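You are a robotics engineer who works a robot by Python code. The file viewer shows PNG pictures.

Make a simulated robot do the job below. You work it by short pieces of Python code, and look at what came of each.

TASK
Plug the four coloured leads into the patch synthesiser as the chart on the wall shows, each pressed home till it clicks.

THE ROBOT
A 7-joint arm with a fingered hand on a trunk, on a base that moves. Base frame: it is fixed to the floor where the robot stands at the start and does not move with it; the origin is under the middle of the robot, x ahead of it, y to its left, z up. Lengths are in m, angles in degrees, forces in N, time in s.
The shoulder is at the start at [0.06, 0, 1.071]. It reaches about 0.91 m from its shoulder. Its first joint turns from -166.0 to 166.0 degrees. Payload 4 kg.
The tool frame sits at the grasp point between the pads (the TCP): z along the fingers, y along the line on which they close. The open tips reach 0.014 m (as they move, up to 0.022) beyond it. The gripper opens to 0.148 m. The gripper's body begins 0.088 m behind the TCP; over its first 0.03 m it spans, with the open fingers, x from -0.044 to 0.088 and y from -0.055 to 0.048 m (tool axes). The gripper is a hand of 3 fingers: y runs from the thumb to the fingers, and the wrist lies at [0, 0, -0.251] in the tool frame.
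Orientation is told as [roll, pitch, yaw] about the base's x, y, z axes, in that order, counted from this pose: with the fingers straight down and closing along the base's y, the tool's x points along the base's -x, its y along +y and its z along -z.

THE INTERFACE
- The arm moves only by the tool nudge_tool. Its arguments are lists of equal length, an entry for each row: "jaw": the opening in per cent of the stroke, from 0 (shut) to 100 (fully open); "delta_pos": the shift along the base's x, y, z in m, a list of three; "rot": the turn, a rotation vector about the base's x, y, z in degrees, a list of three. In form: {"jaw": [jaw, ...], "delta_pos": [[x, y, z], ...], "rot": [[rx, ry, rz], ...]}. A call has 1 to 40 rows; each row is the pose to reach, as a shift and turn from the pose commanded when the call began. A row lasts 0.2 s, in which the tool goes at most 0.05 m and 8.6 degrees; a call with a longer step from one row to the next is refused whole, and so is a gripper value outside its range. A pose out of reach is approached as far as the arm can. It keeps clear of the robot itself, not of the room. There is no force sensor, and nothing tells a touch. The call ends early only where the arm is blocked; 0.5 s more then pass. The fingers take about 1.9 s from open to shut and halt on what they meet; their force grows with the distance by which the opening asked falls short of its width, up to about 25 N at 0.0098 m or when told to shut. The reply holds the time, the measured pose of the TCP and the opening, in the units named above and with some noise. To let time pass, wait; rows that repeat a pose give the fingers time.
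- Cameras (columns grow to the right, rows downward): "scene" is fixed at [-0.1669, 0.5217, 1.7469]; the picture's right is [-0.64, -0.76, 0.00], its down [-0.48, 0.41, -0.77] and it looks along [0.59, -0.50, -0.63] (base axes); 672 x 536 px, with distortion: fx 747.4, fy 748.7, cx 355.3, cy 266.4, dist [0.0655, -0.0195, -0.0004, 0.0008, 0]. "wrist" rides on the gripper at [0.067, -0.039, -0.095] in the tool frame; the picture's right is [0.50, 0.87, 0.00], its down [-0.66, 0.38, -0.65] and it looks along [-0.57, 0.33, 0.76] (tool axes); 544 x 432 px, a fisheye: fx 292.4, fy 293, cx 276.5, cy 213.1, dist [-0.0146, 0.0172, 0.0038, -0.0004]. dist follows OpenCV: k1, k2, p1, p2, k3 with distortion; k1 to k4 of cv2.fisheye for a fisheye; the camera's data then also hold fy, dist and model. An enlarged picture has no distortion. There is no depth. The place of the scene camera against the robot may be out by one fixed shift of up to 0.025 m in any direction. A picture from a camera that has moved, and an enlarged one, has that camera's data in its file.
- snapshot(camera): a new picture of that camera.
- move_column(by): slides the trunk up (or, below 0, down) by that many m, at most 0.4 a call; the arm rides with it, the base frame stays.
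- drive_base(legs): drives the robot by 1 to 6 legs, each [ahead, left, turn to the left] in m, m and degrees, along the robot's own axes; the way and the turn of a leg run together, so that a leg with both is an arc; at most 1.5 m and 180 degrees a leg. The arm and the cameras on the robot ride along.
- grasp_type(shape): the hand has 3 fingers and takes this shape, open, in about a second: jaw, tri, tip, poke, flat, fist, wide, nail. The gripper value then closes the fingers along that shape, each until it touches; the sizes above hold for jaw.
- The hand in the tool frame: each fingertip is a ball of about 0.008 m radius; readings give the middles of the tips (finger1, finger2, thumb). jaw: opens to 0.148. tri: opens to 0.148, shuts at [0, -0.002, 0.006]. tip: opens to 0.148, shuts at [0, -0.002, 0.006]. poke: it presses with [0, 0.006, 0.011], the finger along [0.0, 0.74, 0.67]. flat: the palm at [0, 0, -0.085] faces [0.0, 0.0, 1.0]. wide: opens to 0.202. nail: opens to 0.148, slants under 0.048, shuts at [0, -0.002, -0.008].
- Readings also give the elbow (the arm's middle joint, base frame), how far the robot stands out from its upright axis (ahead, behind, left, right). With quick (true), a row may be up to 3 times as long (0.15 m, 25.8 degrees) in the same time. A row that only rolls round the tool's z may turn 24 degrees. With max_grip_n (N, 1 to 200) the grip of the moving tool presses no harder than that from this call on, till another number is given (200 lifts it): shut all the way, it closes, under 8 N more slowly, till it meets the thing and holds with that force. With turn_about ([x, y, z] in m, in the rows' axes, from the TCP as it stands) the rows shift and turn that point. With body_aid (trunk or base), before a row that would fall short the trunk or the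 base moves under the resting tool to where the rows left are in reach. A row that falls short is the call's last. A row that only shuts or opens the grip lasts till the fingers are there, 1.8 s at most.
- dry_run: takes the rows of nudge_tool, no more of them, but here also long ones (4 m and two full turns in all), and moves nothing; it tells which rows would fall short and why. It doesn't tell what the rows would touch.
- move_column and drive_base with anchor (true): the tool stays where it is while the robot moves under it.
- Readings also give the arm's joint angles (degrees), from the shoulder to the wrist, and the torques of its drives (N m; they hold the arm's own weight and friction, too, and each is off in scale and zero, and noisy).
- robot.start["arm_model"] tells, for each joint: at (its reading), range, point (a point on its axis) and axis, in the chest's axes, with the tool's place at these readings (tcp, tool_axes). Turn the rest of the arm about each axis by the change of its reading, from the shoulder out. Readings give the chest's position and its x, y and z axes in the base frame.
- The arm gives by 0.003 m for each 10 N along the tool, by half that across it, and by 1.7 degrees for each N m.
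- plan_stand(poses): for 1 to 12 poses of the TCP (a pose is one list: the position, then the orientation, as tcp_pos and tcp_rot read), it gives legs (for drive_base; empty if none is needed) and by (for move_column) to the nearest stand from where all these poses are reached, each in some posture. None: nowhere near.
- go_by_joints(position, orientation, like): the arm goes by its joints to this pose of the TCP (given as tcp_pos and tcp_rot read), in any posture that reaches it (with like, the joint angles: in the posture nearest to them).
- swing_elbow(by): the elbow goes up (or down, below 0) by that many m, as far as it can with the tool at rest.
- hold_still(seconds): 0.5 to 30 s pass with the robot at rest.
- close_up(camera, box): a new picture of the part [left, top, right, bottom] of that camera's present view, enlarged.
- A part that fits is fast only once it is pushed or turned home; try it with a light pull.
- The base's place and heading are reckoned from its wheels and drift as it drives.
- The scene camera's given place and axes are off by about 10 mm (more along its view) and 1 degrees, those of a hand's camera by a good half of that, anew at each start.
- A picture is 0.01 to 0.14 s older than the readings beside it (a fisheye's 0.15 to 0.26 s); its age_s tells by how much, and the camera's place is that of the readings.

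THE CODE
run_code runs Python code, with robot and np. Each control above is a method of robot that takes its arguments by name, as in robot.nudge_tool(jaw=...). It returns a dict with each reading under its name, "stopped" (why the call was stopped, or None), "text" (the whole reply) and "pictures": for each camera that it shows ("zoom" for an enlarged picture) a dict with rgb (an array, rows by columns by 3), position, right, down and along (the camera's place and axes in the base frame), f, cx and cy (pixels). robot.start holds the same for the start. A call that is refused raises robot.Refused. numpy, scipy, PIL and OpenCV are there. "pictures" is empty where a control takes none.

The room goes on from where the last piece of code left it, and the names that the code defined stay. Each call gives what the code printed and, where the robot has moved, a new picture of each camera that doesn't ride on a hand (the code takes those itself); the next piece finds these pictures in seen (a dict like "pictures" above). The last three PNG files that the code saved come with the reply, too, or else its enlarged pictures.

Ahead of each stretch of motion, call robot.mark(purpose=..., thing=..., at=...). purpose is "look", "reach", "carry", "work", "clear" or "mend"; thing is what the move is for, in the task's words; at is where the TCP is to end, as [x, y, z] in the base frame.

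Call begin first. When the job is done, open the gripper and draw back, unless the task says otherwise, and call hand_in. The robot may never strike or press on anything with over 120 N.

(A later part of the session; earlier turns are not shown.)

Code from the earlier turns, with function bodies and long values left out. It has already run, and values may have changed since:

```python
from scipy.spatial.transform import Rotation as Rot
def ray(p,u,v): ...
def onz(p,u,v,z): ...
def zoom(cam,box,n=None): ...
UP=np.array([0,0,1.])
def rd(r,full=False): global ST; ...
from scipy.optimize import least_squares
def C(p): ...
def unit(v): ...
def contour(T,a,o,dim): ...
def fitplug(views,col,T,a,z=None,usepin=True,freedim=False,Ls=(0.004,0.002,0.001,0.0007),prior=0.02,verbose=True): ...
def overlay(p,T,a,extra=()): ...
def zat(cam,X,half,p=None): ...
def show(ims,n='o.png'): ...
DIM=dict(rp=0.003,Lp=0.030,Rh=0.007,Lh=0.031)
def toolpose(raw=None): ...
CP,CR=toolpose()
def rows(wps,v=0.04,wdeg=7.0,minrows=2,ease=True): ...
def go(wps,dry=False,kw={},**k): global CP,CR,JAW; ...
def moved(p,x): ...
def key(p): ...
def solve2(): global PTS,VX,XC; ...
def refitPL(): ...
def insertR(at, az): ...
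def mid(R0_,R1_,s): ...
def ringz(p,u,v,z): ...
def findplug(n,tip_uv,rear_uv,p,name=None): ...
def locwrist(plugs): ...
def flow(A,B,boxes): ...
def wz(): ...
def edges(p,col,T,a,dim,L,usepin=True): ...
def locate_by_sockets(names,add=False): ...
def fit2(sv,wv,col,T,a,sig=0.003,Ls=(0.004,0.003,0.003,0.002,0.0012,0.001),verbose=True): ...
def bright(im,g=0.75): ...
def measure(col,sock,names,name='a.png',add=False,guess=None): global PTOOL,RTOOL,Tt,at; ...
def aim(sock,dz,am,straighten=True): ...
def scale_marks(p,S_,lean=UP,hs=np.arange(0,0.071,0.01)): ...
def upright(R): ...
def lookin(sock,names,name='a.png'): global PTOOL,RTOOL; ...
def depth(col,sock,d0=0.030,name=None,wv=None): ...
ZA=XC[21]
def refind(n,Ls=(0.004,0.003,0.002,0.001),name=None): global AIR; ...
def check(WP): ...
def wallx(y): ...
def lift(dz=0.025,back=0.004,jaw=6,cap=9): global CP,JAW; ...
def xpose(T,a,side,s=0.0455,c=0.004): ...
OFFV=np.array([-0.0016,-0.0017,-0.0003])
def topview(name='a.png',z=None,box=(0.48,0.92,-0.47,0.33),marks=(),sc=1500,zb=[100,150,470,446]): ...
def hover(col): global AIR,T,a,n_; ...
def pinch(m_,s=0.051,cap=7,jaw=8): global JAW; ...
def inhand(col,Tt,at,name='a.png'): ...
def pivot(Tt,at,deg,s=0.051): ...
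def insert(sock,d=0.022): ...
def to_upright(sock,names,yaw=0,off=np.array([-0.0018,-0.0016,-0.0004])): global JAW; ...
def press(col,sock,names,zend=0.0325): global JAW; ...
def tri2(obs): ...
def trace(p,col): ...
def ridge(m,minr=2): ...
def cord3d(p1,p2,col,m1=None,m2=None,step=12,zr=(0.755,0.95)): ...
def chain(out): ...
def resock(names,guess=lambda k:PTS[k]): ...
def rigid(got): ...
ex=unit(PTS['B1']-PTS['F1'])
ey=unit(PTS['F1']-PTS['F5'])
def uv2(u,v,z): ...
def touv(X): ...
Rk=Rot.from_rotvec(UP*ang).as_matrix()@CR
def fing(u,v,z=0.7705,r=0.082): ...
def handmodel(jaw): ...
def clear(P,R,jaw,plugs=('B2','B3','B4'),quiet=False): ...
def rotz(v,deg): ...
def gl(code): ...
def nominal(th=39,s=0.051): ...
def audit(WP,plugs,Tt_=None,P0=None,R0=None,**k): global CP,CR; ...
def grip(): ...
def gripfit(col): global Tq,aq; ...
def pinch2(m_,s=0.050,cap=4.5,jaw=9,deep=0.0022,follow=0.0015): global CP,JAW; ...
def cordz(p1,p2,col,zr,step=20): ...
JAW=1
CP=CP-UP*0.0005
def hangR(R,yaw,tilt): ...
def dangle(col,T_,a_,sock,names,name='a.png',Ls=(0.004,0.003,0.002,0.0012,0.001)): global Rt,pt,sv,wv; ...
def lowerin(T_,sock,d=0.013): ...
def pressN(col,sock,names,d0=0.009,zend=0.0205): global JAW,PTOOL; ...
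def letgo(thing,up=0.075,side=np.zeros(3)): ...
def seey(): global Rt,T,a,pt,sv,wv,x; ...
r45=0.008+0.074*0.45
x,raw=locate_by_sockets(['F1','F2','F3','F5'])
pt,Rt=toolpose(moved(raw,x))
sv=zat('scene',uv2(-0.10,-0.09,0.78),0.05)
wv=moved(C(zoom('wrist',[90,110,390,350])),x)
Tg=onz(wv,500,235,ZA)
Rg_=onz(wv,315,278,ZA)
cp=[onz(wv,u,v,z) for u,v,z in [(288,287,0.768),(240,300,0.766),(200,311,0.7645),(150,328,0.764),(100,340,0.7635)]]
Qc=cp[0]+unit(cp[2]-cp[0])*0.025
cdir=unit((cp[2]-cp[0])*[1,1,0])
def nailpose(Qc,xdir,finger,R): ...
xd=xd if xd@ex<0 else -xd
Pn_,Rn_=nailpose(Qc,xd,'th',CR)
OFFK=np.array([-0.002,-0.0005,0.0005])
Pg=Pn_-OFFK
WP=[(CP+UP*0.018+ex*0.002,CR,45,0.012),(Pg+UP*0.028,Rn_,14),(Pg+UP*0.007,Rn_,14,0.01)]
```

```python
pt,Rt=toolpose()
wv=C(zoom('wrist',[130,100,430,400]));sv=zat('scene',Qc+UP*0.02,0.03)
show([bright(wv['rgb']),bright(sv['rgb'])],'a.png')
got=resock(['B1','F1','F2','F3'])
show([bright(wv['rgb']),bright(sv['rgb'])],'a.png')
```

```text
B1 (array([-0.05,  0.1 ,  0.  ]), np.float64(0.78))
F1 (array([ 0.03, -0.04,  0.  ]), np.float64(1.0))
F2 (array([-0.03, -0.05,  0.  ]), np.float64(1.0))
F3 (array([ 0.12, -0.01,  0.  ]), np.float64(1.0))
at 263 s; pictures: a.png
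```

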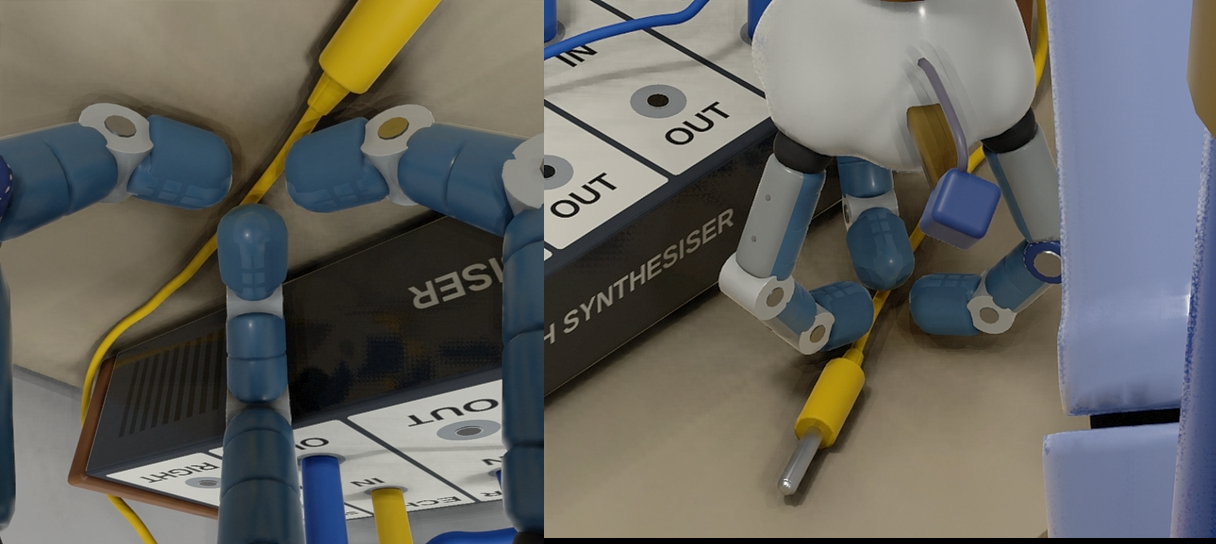

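```python
def handmodel(jaw):
    r=0.008+0.074*jaw/100;S=[];k=np.clip((48-jaw)/26,0,1) if ST['shape']=='nail' else 0
    for nm,d in dict(f1=[0.866,0.5],f2=[-0.866,0.5],th=[0,-1]).items():
        w_=np.clip((100-jaw)/82,0,1)
        cj=np.array([[r,0.006,0.008],[r-0.002+0.017*w_,-0.016+0.005*w_,0.0095],[0.0383+0.41*r,-0.040,0.011],[0.037,-0.085,0.012]])
        cn=np.array([[r,-0.008,0.007],[r+0.021,-0.013,0.010],[0.050+0.4*r,-0.036,0.012],[0.037,-0.085,0.012]]);ch=cj*(1-k)+cn*k
        for i in range(3):
            for t in np.linspace(0,1,5):
                q=ch[i]*(1-t)+ch[i+1]*t;S.append((nm+str(i),d[0]*q[0],d[1]*q[0],q[1],q[2]))
    for z,rad in [(-0.095,0.044),(-0.11,0.044),(-0.125,0.038),(-0.14,0.031),(-0.16,0.033),(-0.18,0.038),(-0.2,0.038),(-0.23,0.04),(-0.25,0.042)]:
        for an in np.arange(0,6.28,0.3927): S.append(('body%.0f'%(-z*1e3),(rad-0.006)*np.cos(an),(rad-0.006)*np.sin(an),z,0.006))
    S.append(('cam',0.072,-0.042,-0.105,0.02))
    return [s[0] for s in S],np.array([s[1:] for s in S])
clear(CP+OFFK,CR,14)
def safe(WP,plugs,lim=3,skip=0,tab=-3,**k):
    A=rows(WP,**k);worst={}
    for i,(dp,rv,j) in enumerate(zip(A['delta_pos'],A['rot'],A['jaw'])):
        if i<skip: continue
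        c=clear(CP+dp+np.array([-0.0015,-0.0007,0.0003]),Rot.from_rotvec(np.radians(rv)).as_matrix()@CR,j,plugs,True)
        for kk,v in c.items():
            if kk not in worst or v[0]<worst[kk][0]: worst[kk]=v+(i,)
    txt=robot.dry_run(**A)['text'];ok=all(v[0]>=(tab if kk=='table' else lim) for kk,v in worst.items()) and 'every row is in reach' in txt
    print(len(A['jaw']),'rows',worst,txt.split('\n')[0],'OK' if ok else 'NOT OK');return ok
r50=0.008+0.074*0.55
WP=[(CP-ex*0.018+UP*0.004,CR,14,0.009),(CP-ex*0.026+UP*0.024,mid(CR,Rk,0.3),25,0.012),(fing(-0.067,-0.126,0.786,r50),Rk,55),(fing(-0.067,-0.126,0.7690,r50),Rk,55,0.008),(fing(-0.104,-0.124,0.7690,r50),Rk,55,0.008)]
if safe(WP,('F4',),skip=2):
    robot.mark(purpose='mend',thing='yellow lead (draw it further from the synth)',at=[float(k) for k in WP[-1][0]])
    go(WP)
    x,raw=locate_by_sockets(['F1','F2','F3','F5']);pt,Rt=toolpose(moved(raw,x));print('true-cmd',pt-CP)
    for f_ in ST['fingertips']: print(touv(pt+Rt@np.array(f_)))
    sv=zat('scene',uv2(-0.11,-0.10,0.78),0.05);wv=moved(C(zoom('wrist',[130,110,430,350])),x)
    show([bright(wv['rgb']),bright(sv['rgb'])],'a.png')
```

```text
{'synth': (-11, 'f21'), 'wall': (161, 'f21'), 'table': (9, 'f11'), 'B2': (109, 'body95'), 'B3': (89, 'f21'), 'B4': (80, 'f21')}
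15 rows {'synth': (7, 'f21', 2), 'wall': (178, 'f21', 7), 'table': (14, 'f11', 2), 'F4': (40, 'f21', 2)} every row is in reach OK
t 266.8 stop None tcp [0.6224, -0.3044, 0.7742] [0.5, -0.3, -24.4] w 0.0816 q [46.6, 36.5, 11.4, 107.2, -10.5, 37.3, -94.8] tips [[0.0417, 0.0241, 0.0057], [-0.042, 0.0253, 0.006], [0.0006, -0.0485, 0.0058]]
rows 15 err mm [-0.2 -0.2  0.3] deg [ 0.36 -0.2   0.29] tq [-0.31, -13.41, 0.39, -4.61, -0.06, 0.16, 0.06] chest [0.207, -0.0307, 1.011]
sockets [('F2', 0.92), ('F3', 0.54), ('F5', 0.94)] shift [-1.5 -1.2 -0. ] [-0.04  0.04  0.17] res mm 0.16
true-cmd [-0.0018 -0.0012  0.0003]
[-0.1769 -0.0832  0.7692]
[-0.1035 -0.1234  0.7689]
[-0.177  -0.1666  0.7687]
at 267 s; pictures: scene, a.png
```

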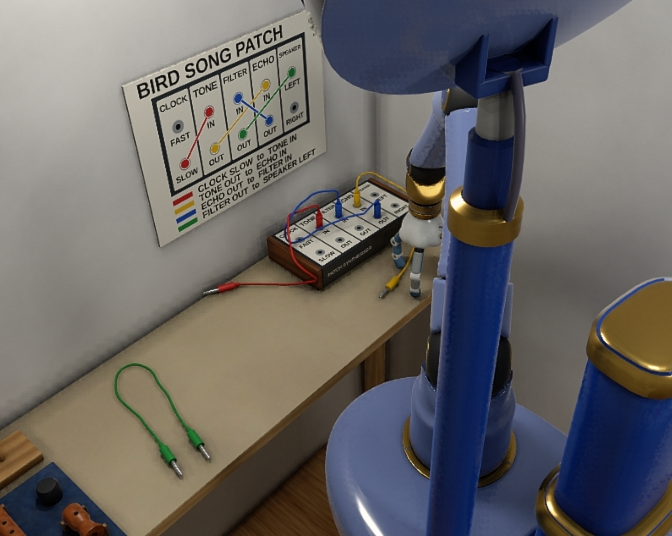

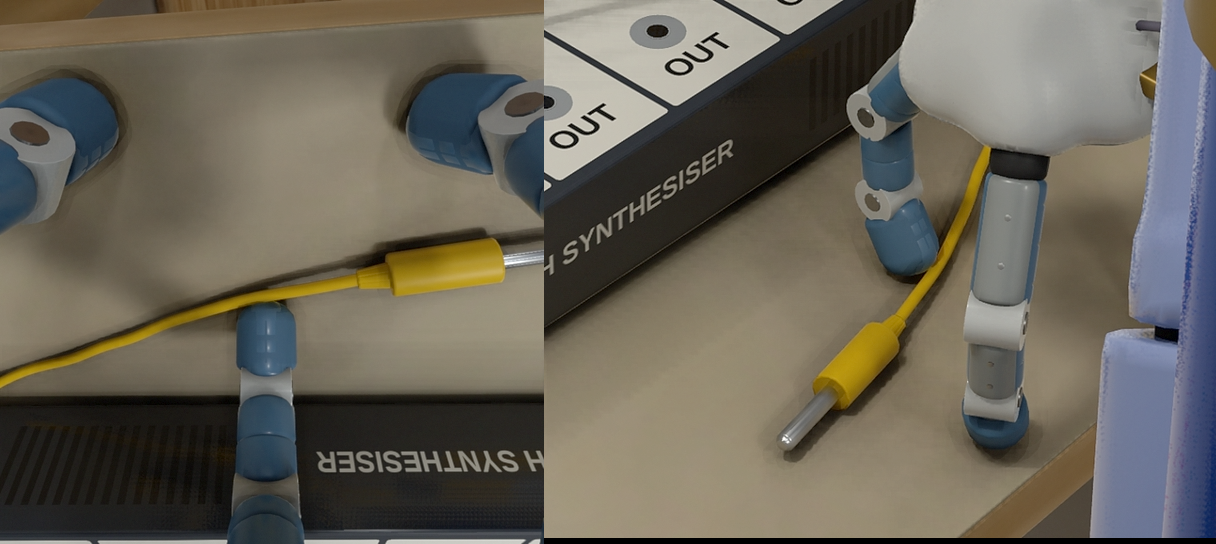

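```python
P=[min(o[1],key=lambda k:abs(k[2]-0.765)) for o in cord3d(wv,sv,'y',step=18,zr=(0.757,0.775)) if o[1] and 150<o[0][0]<360]
P=np.array(sorted([touv(k) for k in P],key=lambda k:-k[1]));print(P.round(4))
print([touv(onz(wv,u,v,0.7645)).round(4) for u,v in [(357,280),(320,287),(290,293),(265,297),(230,303),(190,315)]],touv(onz(wv,357,280,0.768)))
OFFK=pt-CP
Qc=uv2(-0.1135,-0.119,0.765)
Pg=np.array([Qc[0],Qc[1],0.7598])-ex*0.004-OFFK
WP=[(CP+ex*0.014+UP*0.002,CR,38),(Pg+UP*0.012-ex*0.003,CR,20),(Pg+UP*0.006,CR,15,0.004)]
if safe(WP,('F4',),tab=-9,minrows=5):
    robot.mark(purpose='reach',thing='yellow lead',at=[float(k) for k in Pg])
    go(WP,minrows=5)
    pt,Rt=toolpose();print(pt,pt-CP,[touv(pt+Rt@np.array(f_)).round(4) for f_ in ST['fingertips']])
    wv=C(zoom('wrist',[150,100,410,360]));sv=zat('scene',Qc+UP*0.02,0.03)
    show([bright(wv['rgb']),bright(sv['rgb'])],'a.png')
```

```text
[[-0.1207 -0.0988  0.7686]
 [-0.1185 -0.1056  0.7683]
 [-0.1162 -0.1127  0.7678]
 [-0.1135 -0.1202  0.7665]
 [-0.112  -0.127   0.7666]
 [-0.1086 -0.1333  0.7658]
 [-0.1053 -0.1402  0.7657]
 [-0.1014 -0.1477  0.7651]
 [-0.0983 -0.1552  0.7652]
 [-0.094  -0.1621  0.7645]]
[array([-0.1173, -0.0935,  0.7645]), array([-0.114 , -0.1056,  0.7645]), array([-0.1111, -0.1157,  0.7645]), array([-0.1091, -0.1243,  0.7645]), array([-0.1061, -0.1366,  0.7645]), array([-0.0997, -0.1515,  0.7645])] [-0.121  -0.0945  0.768 ]
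7 rows {'synth': (9, 'f21', 5), 'wall': (179, 'f21', 5), 'table': (8, 'f11', 6), 'F4': (56, 'f21', 4)} every row is in reach OK
t 268.7 stop None tcp [0.6556, -0.2957, 0.7666] [0.5, -0.2, -24.4] w 0.0242 q [42.8, 40.2, 11.1, 102.0, -10.8, 38.9, -91.5] tips [[0.0157, 0.0096, -0.0076], [-0.0171, 0.0106, -0.0078], [0.0007, -0.0204, -0.0079]]
rows 7 err mm [-0.4 -0.2  0.4] deg [ 0.25 -0.27  0.35] tq [0.61, -15.11, 0.8, -4.33, 0.01, 0.02, -0.02] chest [0.207, -0.0308, 1.011]
[ 0.6574 -0.2957  0.7659] [-0.0004 -0.0002  0.0004] [array([-0.1249, -0.102 ,  0.7735]), array([-0.0959, -0.1174,  0.7738]), array([-0.1267, -0.1355,  0.7737])]
at 269 s; pictures: scene, a.png
```

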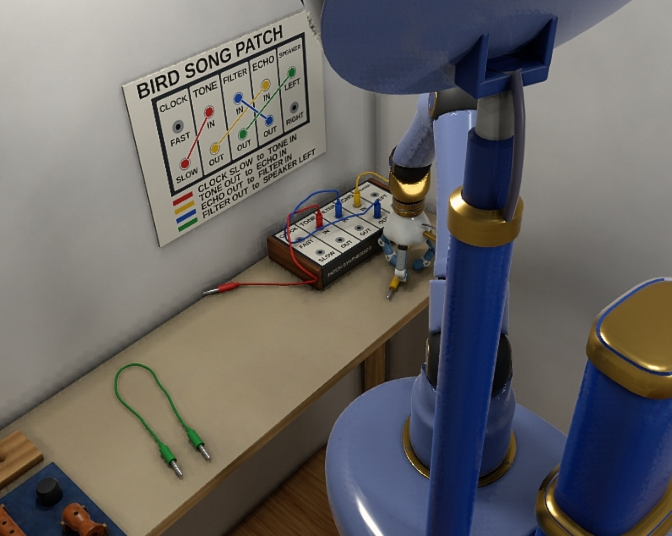

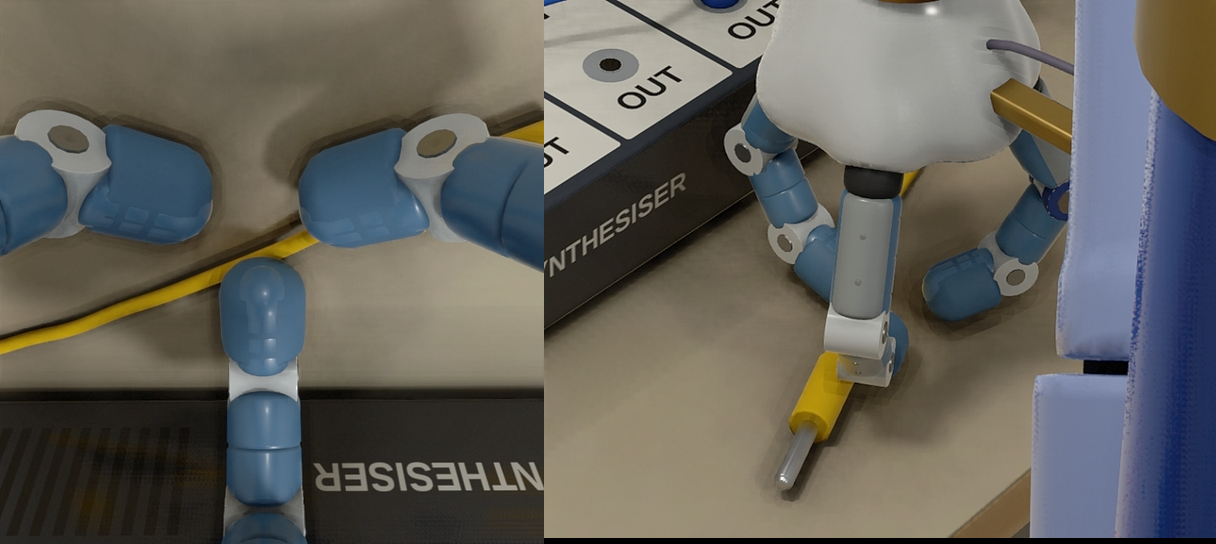

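```python
x,raw=locate_by_sockets(['F1','F2','F3','F5']);pt,Rt=toolpose(moved(raw,x));print('true-cmd',pt-CP);wv=moved(wv,x)
cp=[onz(wv,u,v,z) for u,v,z in [(310,239,0.7675),(270,254,0.7665),(215,277,0.7655),(150,299,0.765),(100,316,0.7645)]]
print([touv(k).round(4) for k in cp]);cdir=unit((cp[2]-cp[0])*[1,1,0]);nn=np.cross(UP,cdir);print(np.degrees(np.arctan2(-cdir[1],-cdir[0])))
for f_ in ST['fingertips']:
    X=pt+Rt@np.array(f_)-cp[1];print('along %.4f lat %.4f'%(X@cdir,X@nn))
Tg=onz(sv,787-544,485,ZA);Sg=onz(sv,808-544,427,ZA)
T,a=fitplug([sv],'y',Tg,unit(Tg-Sg),z=ZA,Ls=(0.003,0.002,0.001));X=T-a*0.073-cp[1];print('relief end along %.4f lat %.4f'%(X@cdir,X@nn),np.degrees(np.arctan2(a[1],a[0])))
```

```text
sockets [('F2', 0.97), ('F5', 0.53)] shift [-1.9 -0.  -0.4] [-0.    0.07 -0.02] res mm 0.02
true-cmd [-0.0024 -0.0003 -0.0001]
[array([-0.1102, -0.1066,  0.7675]), array([-0.1046, -0.1159,  0.7665]), array([-0.0957, -0.13  ,  0.7655]), array([-0.087, -0.148,  0.765]), array([-0.0796, -0.1632,  0.7645])]
127.10249874860645
along -0.0237 lat -0.0116
along 0.0046 lat 0.0049
along 0.0038 lat -0.0308
y T [ 0.616  -0.2127  0.768 ] a [-0.5059  0.8626  0.    ] n [[27, 15, 22, 11]] medres 0.68 
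relief end along -0.0228 lat -0.0023 120.39010185828106
at 269 s; pictures: 1525_zoom.png, 1527_zoom.png, 1529_zoom.png
```

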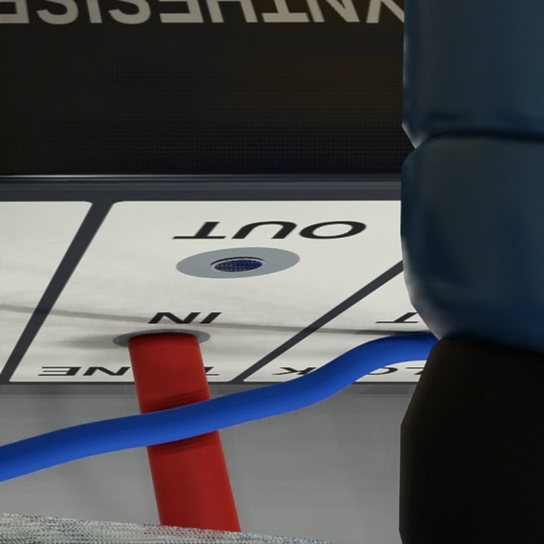

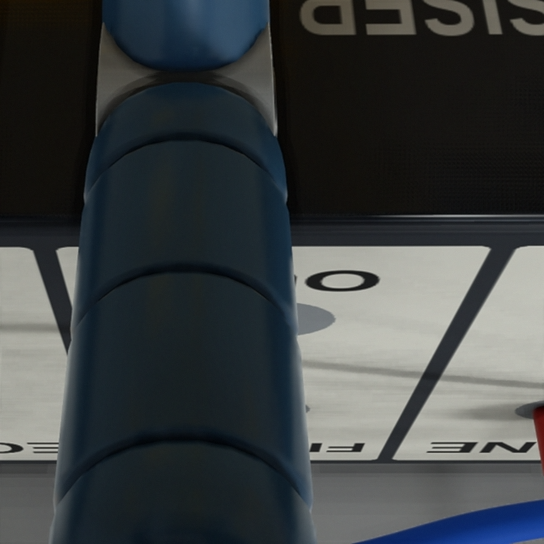

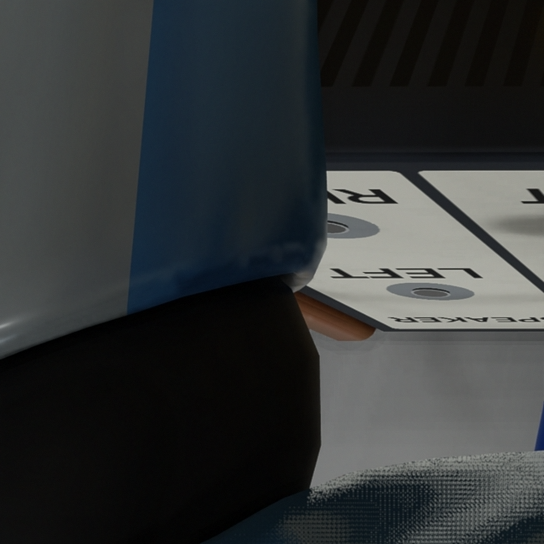

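```python
OFFK=np.array([-0.0022,-0.0003,0.0002])
Pn_,Rn_=nailpose(cp[1]+cdir*0.002,nn,'f2',CR);Pg=Pn_+nn*0.0005-OFFK
WP=[(CP+UP*0.003+nn*0.003,mid(CR,Rn_,0.3),15,0.004),(Pg+UP*0.007,Rn_,15,0.005),(Pg-UP*0.0015,Rn_,15,0.004)]
if safe(WP,('F4',),tab=-9):
    tq0=np.array(ST['joint torques']);go(WP);print(np.array(ST['joint torques'])-tq0)
    pt,Rt=toolpose();print(pt,pt-CP,[touv(pt+Rt@np.array(f_)).round(4) for f_ in ST['fingertips']])
    wv=C(zoom('wrist',[150,100,410,360]));sv=zat('scene',Qc+UP*0.02,0.03)
    show([bright(wv['rgb']),bright(sv['rgb'])],'a.png')
```

```text
turn 31.8
8 rows {'synth': (5, 'f21', 3), 'wall': (174, 'f21', 3), 'table': (0, 'f11', 7), 'F4': (58, 'f21', 0)} every row is in reach OK
t 270.9 stop None tcp [0.6687, -0.2962, 0.759] [0.3, 0.0, 7.4] w 0.0218 q [47.3, 43.3, 18.6, 99.1, -19.1, 41.0, -116.3] tips [[0.0157, 0.0096, -0.0076], [-0.0158, 0.0088, -0.0079], [0.0006, -0.0188, -0.0085]]
rows 8 err mm [-0.7 -0.6  2. ] deg [0.27 0.12 0.3 ] tq [0.16, -13.66, 1.03, -4.13, -0.04, 0.02, 0.04] chest [0.2069, -0.0306, 1.0111]
[-0.45  1.45  0.23  0.2  -0.05  0.    0.06]
[ 0.6684 -0.2965  0.7601] [-0.0007 -0.0006  0.002 ] [array([-0.1211, -0.111 ,  0.7678]), array([-0.0896, -0.1106,  0.768 ]), array([-0.1049, -0.1388,  0.7685])]
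at 271 s; pictures: scene, a.png
```

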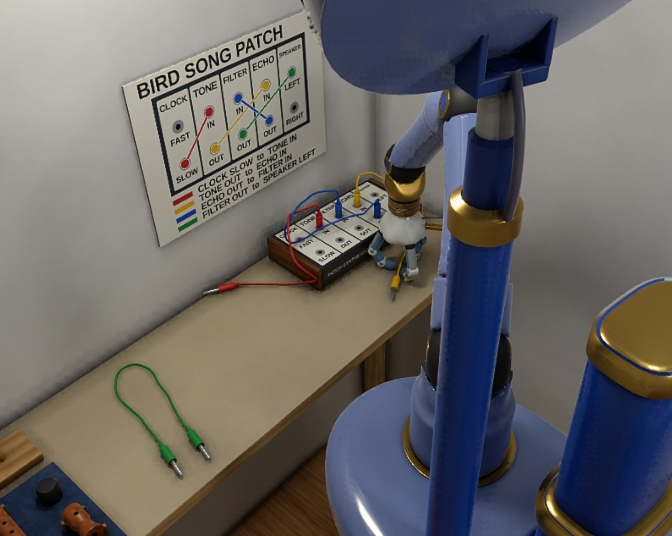

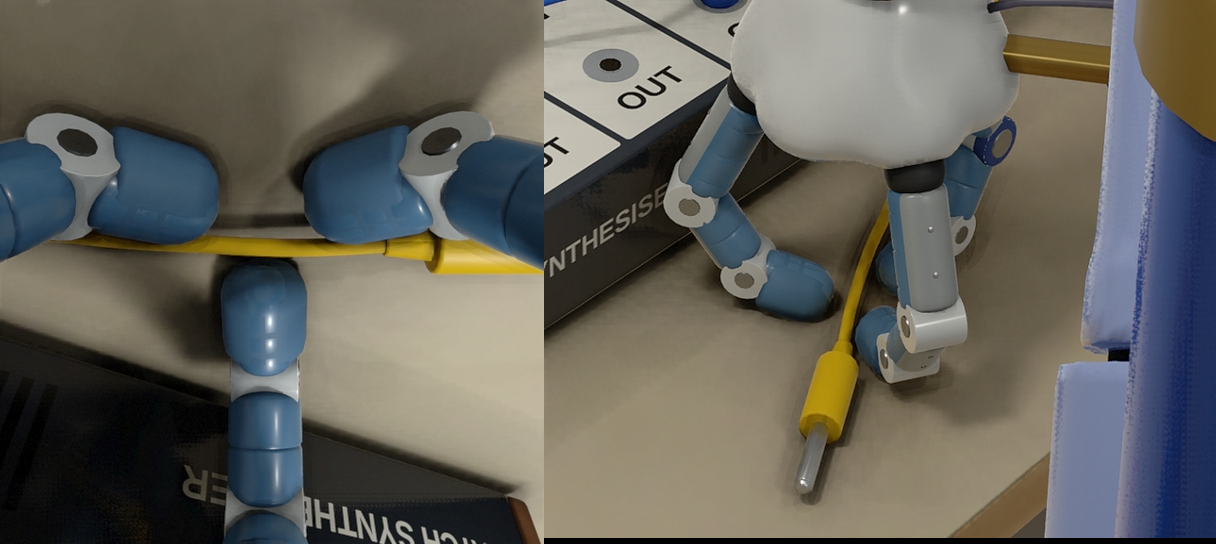

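```python
def scoop():
    global JAW,CP
    r=rd(robot.nudge_tool(jaw=[1,1],delta_pos=[[0,0,-0.0007]]*2,rot=[[0,0,0]]*2,max_grip_n=5));JAW=1;CP=CP-UP*0.0007;grip()
scoop()
wv0=C(zoom('wrist',[190,130,370,310]))
robot.mark(purpose='carry',thing='yellow lead plug to TONE OUT',at=[float(k) for k in PTS['F2']+UP*0.10])
go([(CP+UP*0.004,CR,1,0.002),(CP+UP*0.040-ey*0.002-ex*0.002,CR,1,0.010)],ease=False);grip()
wv=C(zoom('wrist',[190,130,370,310]));sv=zat('scene',Qc+UP*0.04,0.04)
show([bright(wv0['rgb']),bright(wv['rgb']),bright(sv['rgb'])],'a.png')
```

```text
t 271.9 stop None tcp [0.6689, -0.2963, 0.7588] [0.3, -0.1, 7.4] w 0.0063 q [47.3, 43.4, 18.6, 99.0, -19.1, 40.9, -116.3] tips [[0.0094, 0.0057, -0.0082], [-0.0096, 0.0062, -0.0076], [0.0008, -0.0101, -0.0085]]
w 0.0063 r [11.  11.4 10.1] L 19.4 offset -0.2
t 273.6 stop None tcp [0.6657, -0.2998, 0.7963] [0.2, 0.1, 7.3] w 0.0013 q [48.9, 39.0, 20.2, 98.9, -17.5, 45.3, -117.8] tips [[0.0077, 0.0055, -0.008], [-0.0078, 0.005, -0.0074], [-0.0009, -0.009, -0.0078]]
rows 6 err mm [-0.3 -1.9 -0.9] deg [0.32 0.11 0.19] tq [0.29, -14.07, 1.75, -5.13, 0.04, 0.08, -0.03] chest [0.2069, -0.0307, 1.011]
w 0.0013 r [9.5 9.3 9. ] L 15.6 offset -0.3
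at 274 s; pictures: scene, a.png
```

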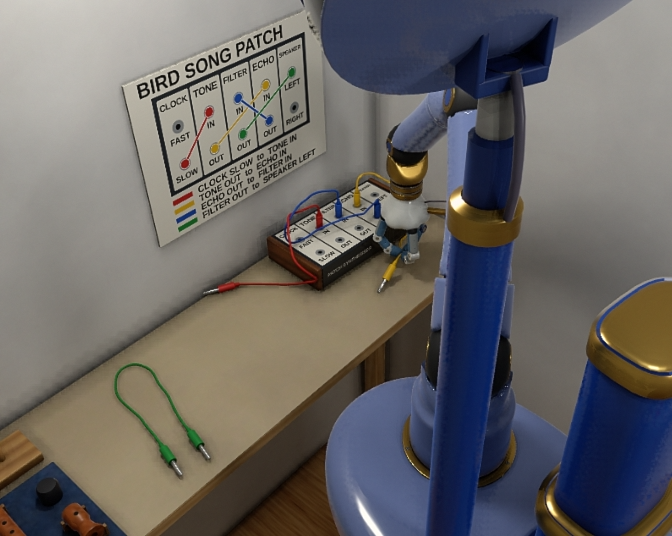

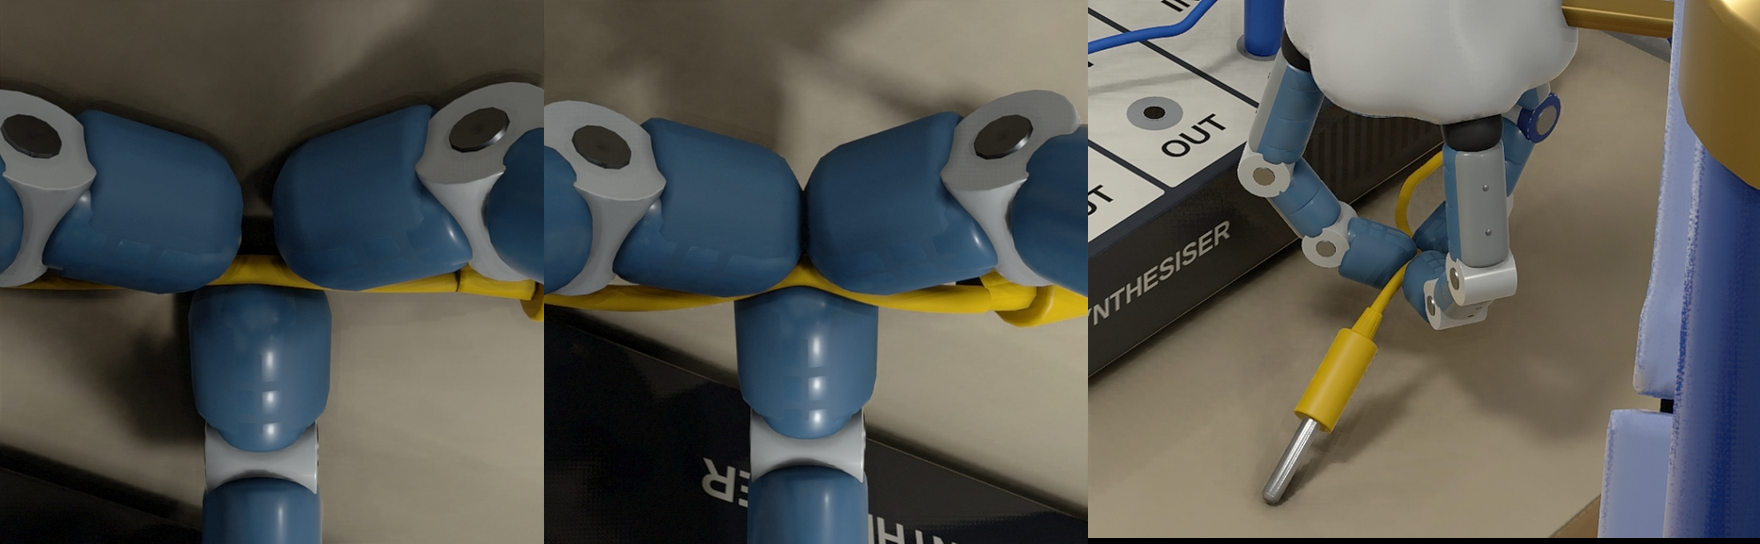

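```python
WP=[(uv2(-0.112,-0.125,0.86),CR,1,0.012),(uv2(-0.095,-0.130,0.925),CR,1,0.016)]
if safe(WP,('F4',)): go(WP);grip()
sv=zat('scene',CP+np.array([0.03,-0.03,-0.05]),0.11);raw=robot.snapshot(camera='wrist')['pictures']['wrist']
show([bright(raw['rgb']),bright(sv['rgb'])],'a.png')
```

```text
10 rows {'synth': (20, 'f21', 0), 'wall': (170, 'f21', 9), 'table': (44, 'f11', 0), 'F4': (74, 'f21', 0)} every row is in reach OK
t 276.0 stop None tcp [0.6798, -0.306, 0.9257] [0.4, 0.0, 7.3] w 0.0008 q [50.6, 30.2, 23.7, 88.3, -12.7, 64.3, -121.6] tips [[0.0081, 0.0043, -0.008], [-0.0078, 0.005, -0.0074], [-0.0009, -0.009, -0.0078]]
rows 10 err mm [ 0.2 -0.4  1.1] deg [0.34 0.13 0.22] tq [-0.25, -13.52, 1.23, -6.23, 0.0, 0.13, 0.01] chest [0.207, -0.0307, 1.011]
w 0.0008 r [9.2 9.3 9. ] L 15.6 offset -0.0
at 276 s; pictures: scene, a.png
```

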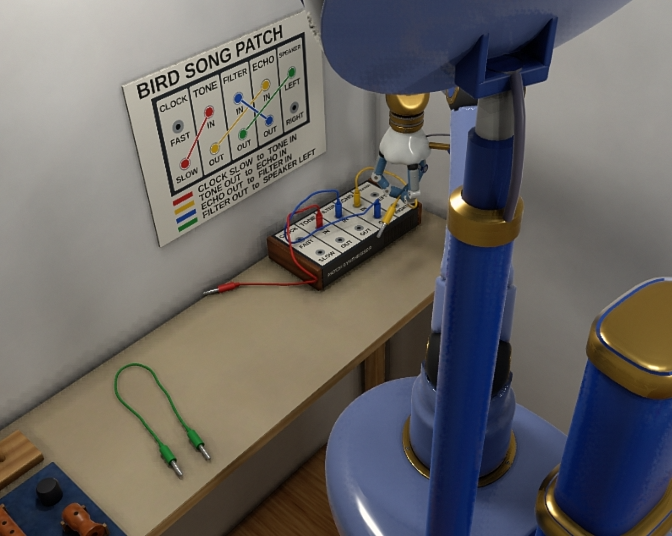

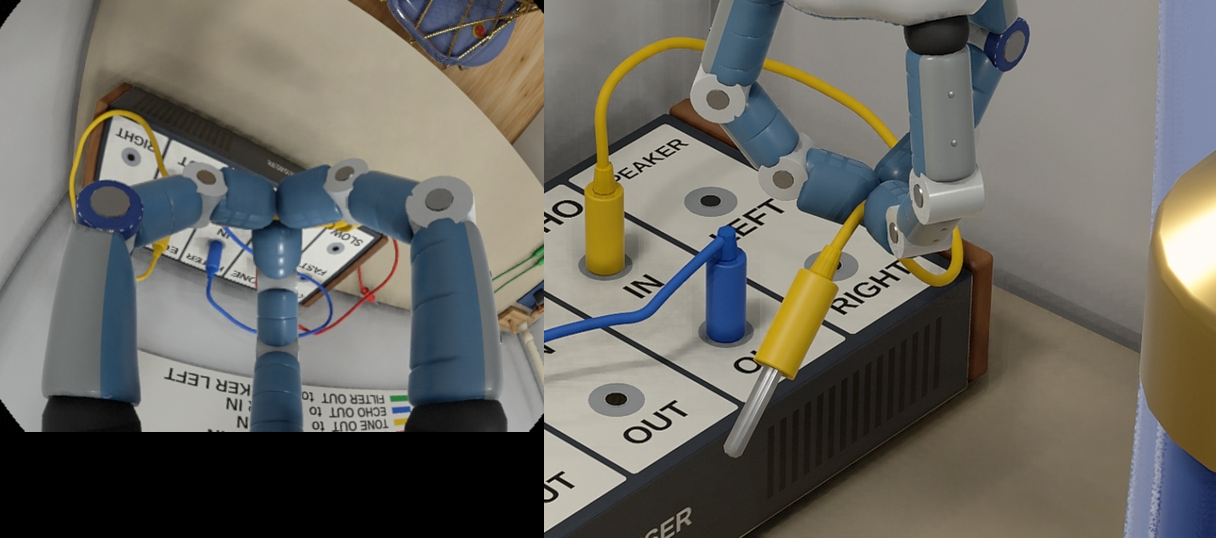

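```python
AIR=True
x,raw=locate_by_sockets(['F5','B1','F1']);pt,Rt=toolpose(moved(raw,x));print(pt-CP)
wv=moved(C(zoom('wrist',[270,150,420,280])),x);sv=zat('scene',pt+np.array([-0.01,0.03,-0.025]),0.03)
show([bright(wv['rgb']),bright(sv['rgb'])],'a.png')
```

```text
sockets [('F5', 1.0), ('B1', 0.58), ('F1', 1.0)] shift [-1.4 -0.1 -0.7] [-0.03  0.03  0.09] res mm 0.05
[-0.0014 -0.0004  0.    ]
at 277 s; pictures: a.png
```

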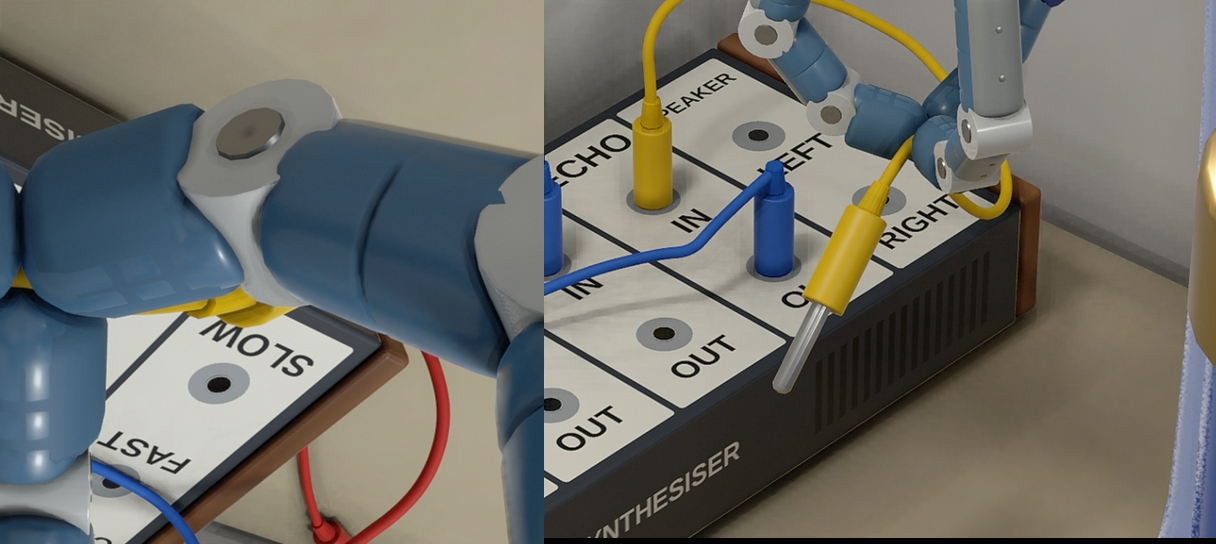

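```python
XN,eN=tri2([(wv,212,299),(sv,882-544,184)]);print(XN,eN,Rt.T@(XN-pt))
def fitone(sv,col,T,a,XN,sig=0.0006,Ls=(0.003,0.002,0.0012,0.001),sN=0.073):
    T=np.array(T,float);a=unit(a);D0=unit(XN-sv['position'])
    for L in Ls:
        E,ok,K=edges(sv,col,T,a,DIM,L,True);D=np.array([ray(sv,*e)[1] for e in E]);b1=unit(np.cross(a,[1,0,0]));b2=np.cross(a,b1)
        un=lambda x:(T+x[:3],unit(a+b1*x[3]/0.04+b2*x[4]/0.04));c=max(1.2,L/0.0007)
        def rs(x):
            TT,aa=un(x);o=sv['position'];X,N,_=contour(TT,aa,o,DIM);W_=X-o;e=D*np.sum(W_*D,1)[:,None]-W_
            r=np.sum(e*N,1)[ok]/0.0002;r=np.sign(r)*c*np.sqrt(np.log1p((r/c)**2))*0.5
            return np.r_[r,(TT-aa*sN-XN)@D0/sig,x/0.02]
        f=least_squares(rs,np.zeros(5),x_scale=1e-3,max_nfev=15);T,a=un(f.x)
    print('T',T.round(4),'a',a.round(3),'n',[int((ok&(K==k)).sum()) for k in range(4)],'med',np.median(abs(f.fun)).round(2),'neck',(T-a*sN).round(4));return T,a
o,d1=ray(sv,781-544,390);w_=o-XN;b=w_@d1;t_=-b-np.sqrt(b*b-w_@w_+0.073**2);X1=o+d1*t_;print(X1,unit(X1-XN))
T_,a_=fitone(sv,'y',X1,unit(X1-XN),XN)
show([bright(overlay(wv,T_,a_)),bright(overlay(sv,T_,a_))],'a.png')
print('lean',np.degrees(np.arccos(-a_[2])),'az',np.degrees(np.arctan2(a_[1],a_[0])),'tool',Rt.T@(T_-pt),Rt.T@a_)
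```

```text
[ 0.6718 -0.2797  0.9278] [np.float64(8.001033049203755e-05), np.float64(8.001033049174394e-05)] [ 0.0027  0.0269 -0.0026]
[ 0.6529 -0.2214  0.8881] [-0.2596  0.7984 -0.5433]
T [ 0.6614 -0.228   0.8793] a [-0.143  0.72  -0.679] n [28, 20, 28, 11] med 0.46 neck [ 0.6718 -0.2806  0.9288]
lean 47.23301653082148 az 101.25253974461991 tool [0.0063 0.0791 0.0463] [0.0476 0.7283 0.6836]
at 277 s; pictures: a.png
```

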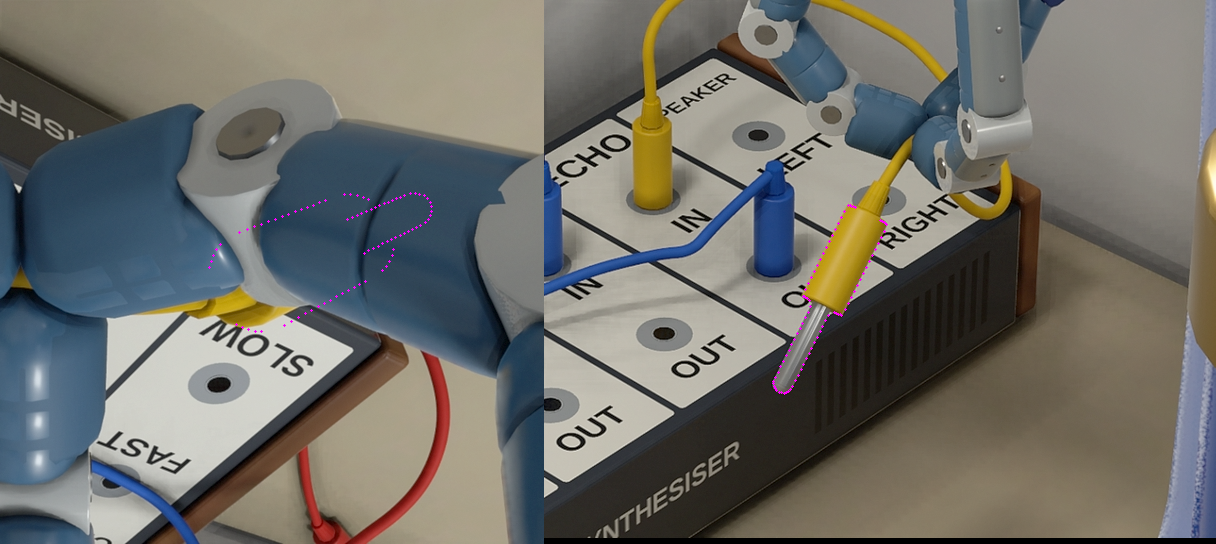

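```python
dd=rotz(np.array([1.,0,0]),122)
Ry=Rot.from_euler('z',122-np.degrees(np.arctan2(*(CR[:,1][[1,0]]))),degrees=True).as_matrix()@upright(CR)
Rt_=Rot.from_rotvec(np.cross(UP,dd)*np.radians(55)).as_matrix()@Ry
Pt_=PTS['F2']-dd*0.028+UP*0.108-OFFV;print(Pt_,-Rt_[:,2])
WP=[(np.array([0.735,-0.275,0.935]),mid(CR,Rt_,0.6),1),(Pt_,Rt_,1,0.015)]
if safe(WP,('F4','B2','B3','B4'),v=0.02,wdeg=5.5):
    go(WP,v=0.02,wdeg=5.5);grip()
    x,raw=locate_by_sockets(['F1','F3','F5','B1','B5']);pt,Rt=toolpose(moved(raw,x));print(pt-CP)
    wv=moved(C(zoom('wrist',[270,150,420,280])),x);sv=zat('scene',PTS['F2']+UP*0.045,0.03)
    show([bright(wv['rgb']),bright(sv['rgb'])],'a.png');show([bright(raw['rgb'])],'b.png')
```

```text
[ 0.7833 -0.2432  0.9245] [-0.4341  0.6947  0.5736]
12 rows {'synth': (92, 'f20', 11), 'wall': (81, 'f21', 11), 'table': (149, 'f21', 11), 'F4': (95, 'f10', 10), 'B2': (54, 'f20', 11), 'B3': (75, 'f20', 11), 'B4': (112, 'f20', 10)} every row is in reach OK
t 279.8 stop None tcp [0.7837, -0.2438, 0.9245] [-54.9, 0.3, 32.4] w 0.0007 q [9.8, 25.9, 5.2, 115.5, -93.8, 42.3, -50.3] tips [[0.0081, 0.0043, -0.008], [-0.0078, 0.005, -0.0074], [-0.0009, -0.009, -0.0078]]
rows 12 err mm [ 0.6 -1.3  0.5] deg [-0.05  0.31  0.32] tq [-0.09, -12.58, -0.62, -5.19, -0.5, 0.69, -0.05] chest [0.207, -0.0307, 1.011]
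w 0.0007 r [9.2 9.3 9. ] L 15.6 offset -0.0
sockets [('F3', 1.0), ('F5', 0.97), ('B1', 0.82), ('B5', 1.0)] shift [-1.2 -0.7  0.1] [-0.12  0.1   0.06] res mm 0.01
[-0.0008 -0.0023  0.0005]
at 280 s; pictures: scene, a.png, b.png
```

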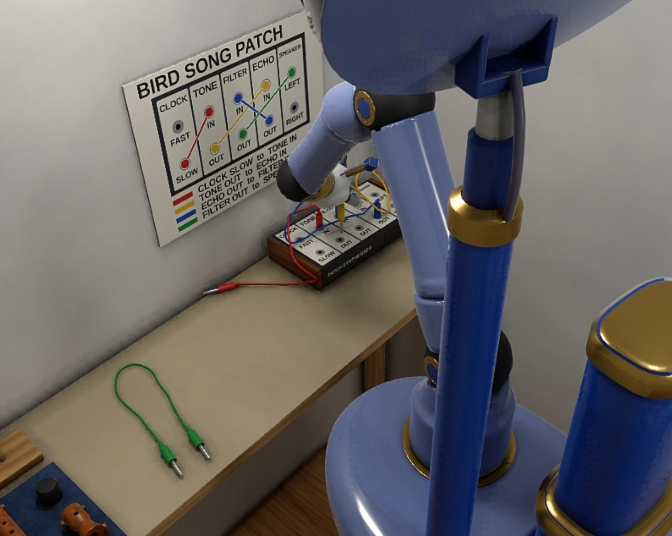

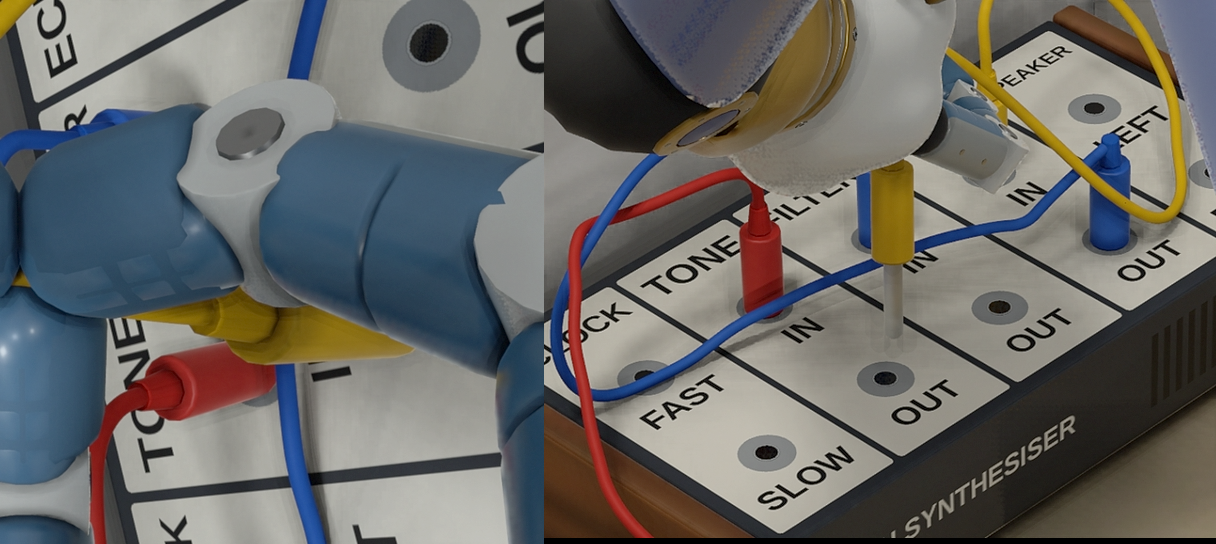

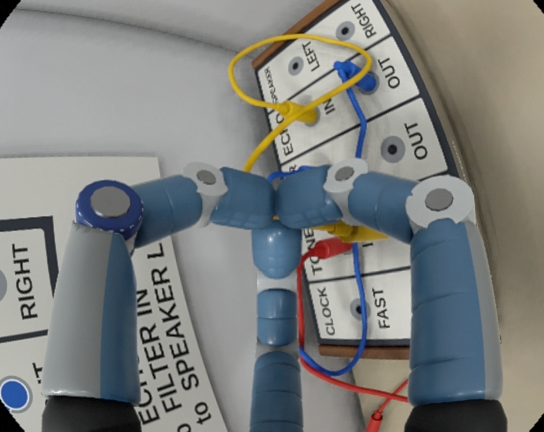

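```python
XR,eR=tri2([(wv,258,318),(sv,892-544,170)]);print(XR,eR)
o,d1=ray(sv,895-544,338);w_=o-XR;b=w_@d1;t_=-b-np.sqrt(b*b-w_@w_+0.061**2);X1=o+d1*t_;t2=-b+np.sqrt(b*b-w_@w_+0.061**2);print(X1,unit(X1-XR),o+d1*t2,unit(o+d1*t2-XR))
X1=o+d1*t2 if unit(o+d1*t2-XR)[2]<unit(X1-XR)[2] else X1
T_,a_,sh=fit2(sv,wv,'y',X1,unit(X1-XR),sig=0.0003,Ls=(0.003,0.002,0.002,0.0012,0.001))
show([bright(overlay(wv,T_,a_,[PTS['F2']])),bright(overlay(sv,T_,a_,[PTS['F2']]))],'a.png')
print('lean xy',np.degrees(a_[:2]).round(1),'tip-sock',((T_-PTS['F2'])*1e3).round(1),'tool',Rt.T@(T_-pt),Rt.T@a_,'neck',Rt.T@(T_-a_*0.073-pt))
```

```text
[ 0.7701 -0.2289  0.8951] [np.float64(0.0003869690916498024), np.float64(0.0003869690916496821)]
[ 0.727  -0.1943  0.8692] [-0.7057  0.5672 -0.4246] [ 0.7626 -0.2224  0.8349] [-0.1232  0.1067 -0.9866]
y T [ 0.7637 -0.223   0.8343] a [-0.1321  0.1115 -0.9849] shift [0.4 0.3 0.2] n [[13, 10, 19, 8], [13, 6, 2, 8]] med 0.25
lean xy [-7.6  6.4] tip-sock [-3.2 -1.8 18.1] tool [0.0031 0.091  0.0284] [0.0444 0.9011 0.4313] neck [-0.0001  0.0252 -0.0031]
at 280 s; pictures: a.png
```

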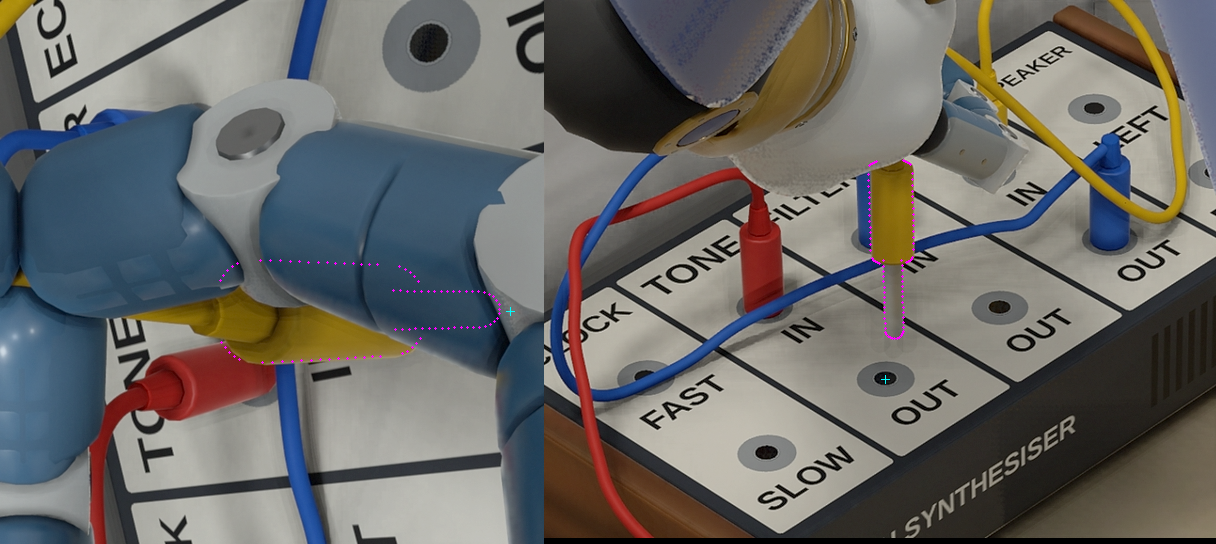

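```python
import inspect
p=robot.snapshot(camera='scene')['pictures']['scene']
from PIL import Image
Image.fromarray(p['rgb']).save('s.png')
sv=zat('scene',PTS['F2']+UP*0.045,0.07)
Image.fromarray(sv['rgb']).save('a.png')
w=robot.snapshot(camera='wrist')['pictures']['wrist']
Image.fromarray(w['rgb']).resize((1088,864)).save('b.png')
```

```text
at 280 s; pictures: s.png, a.png, b.png
```

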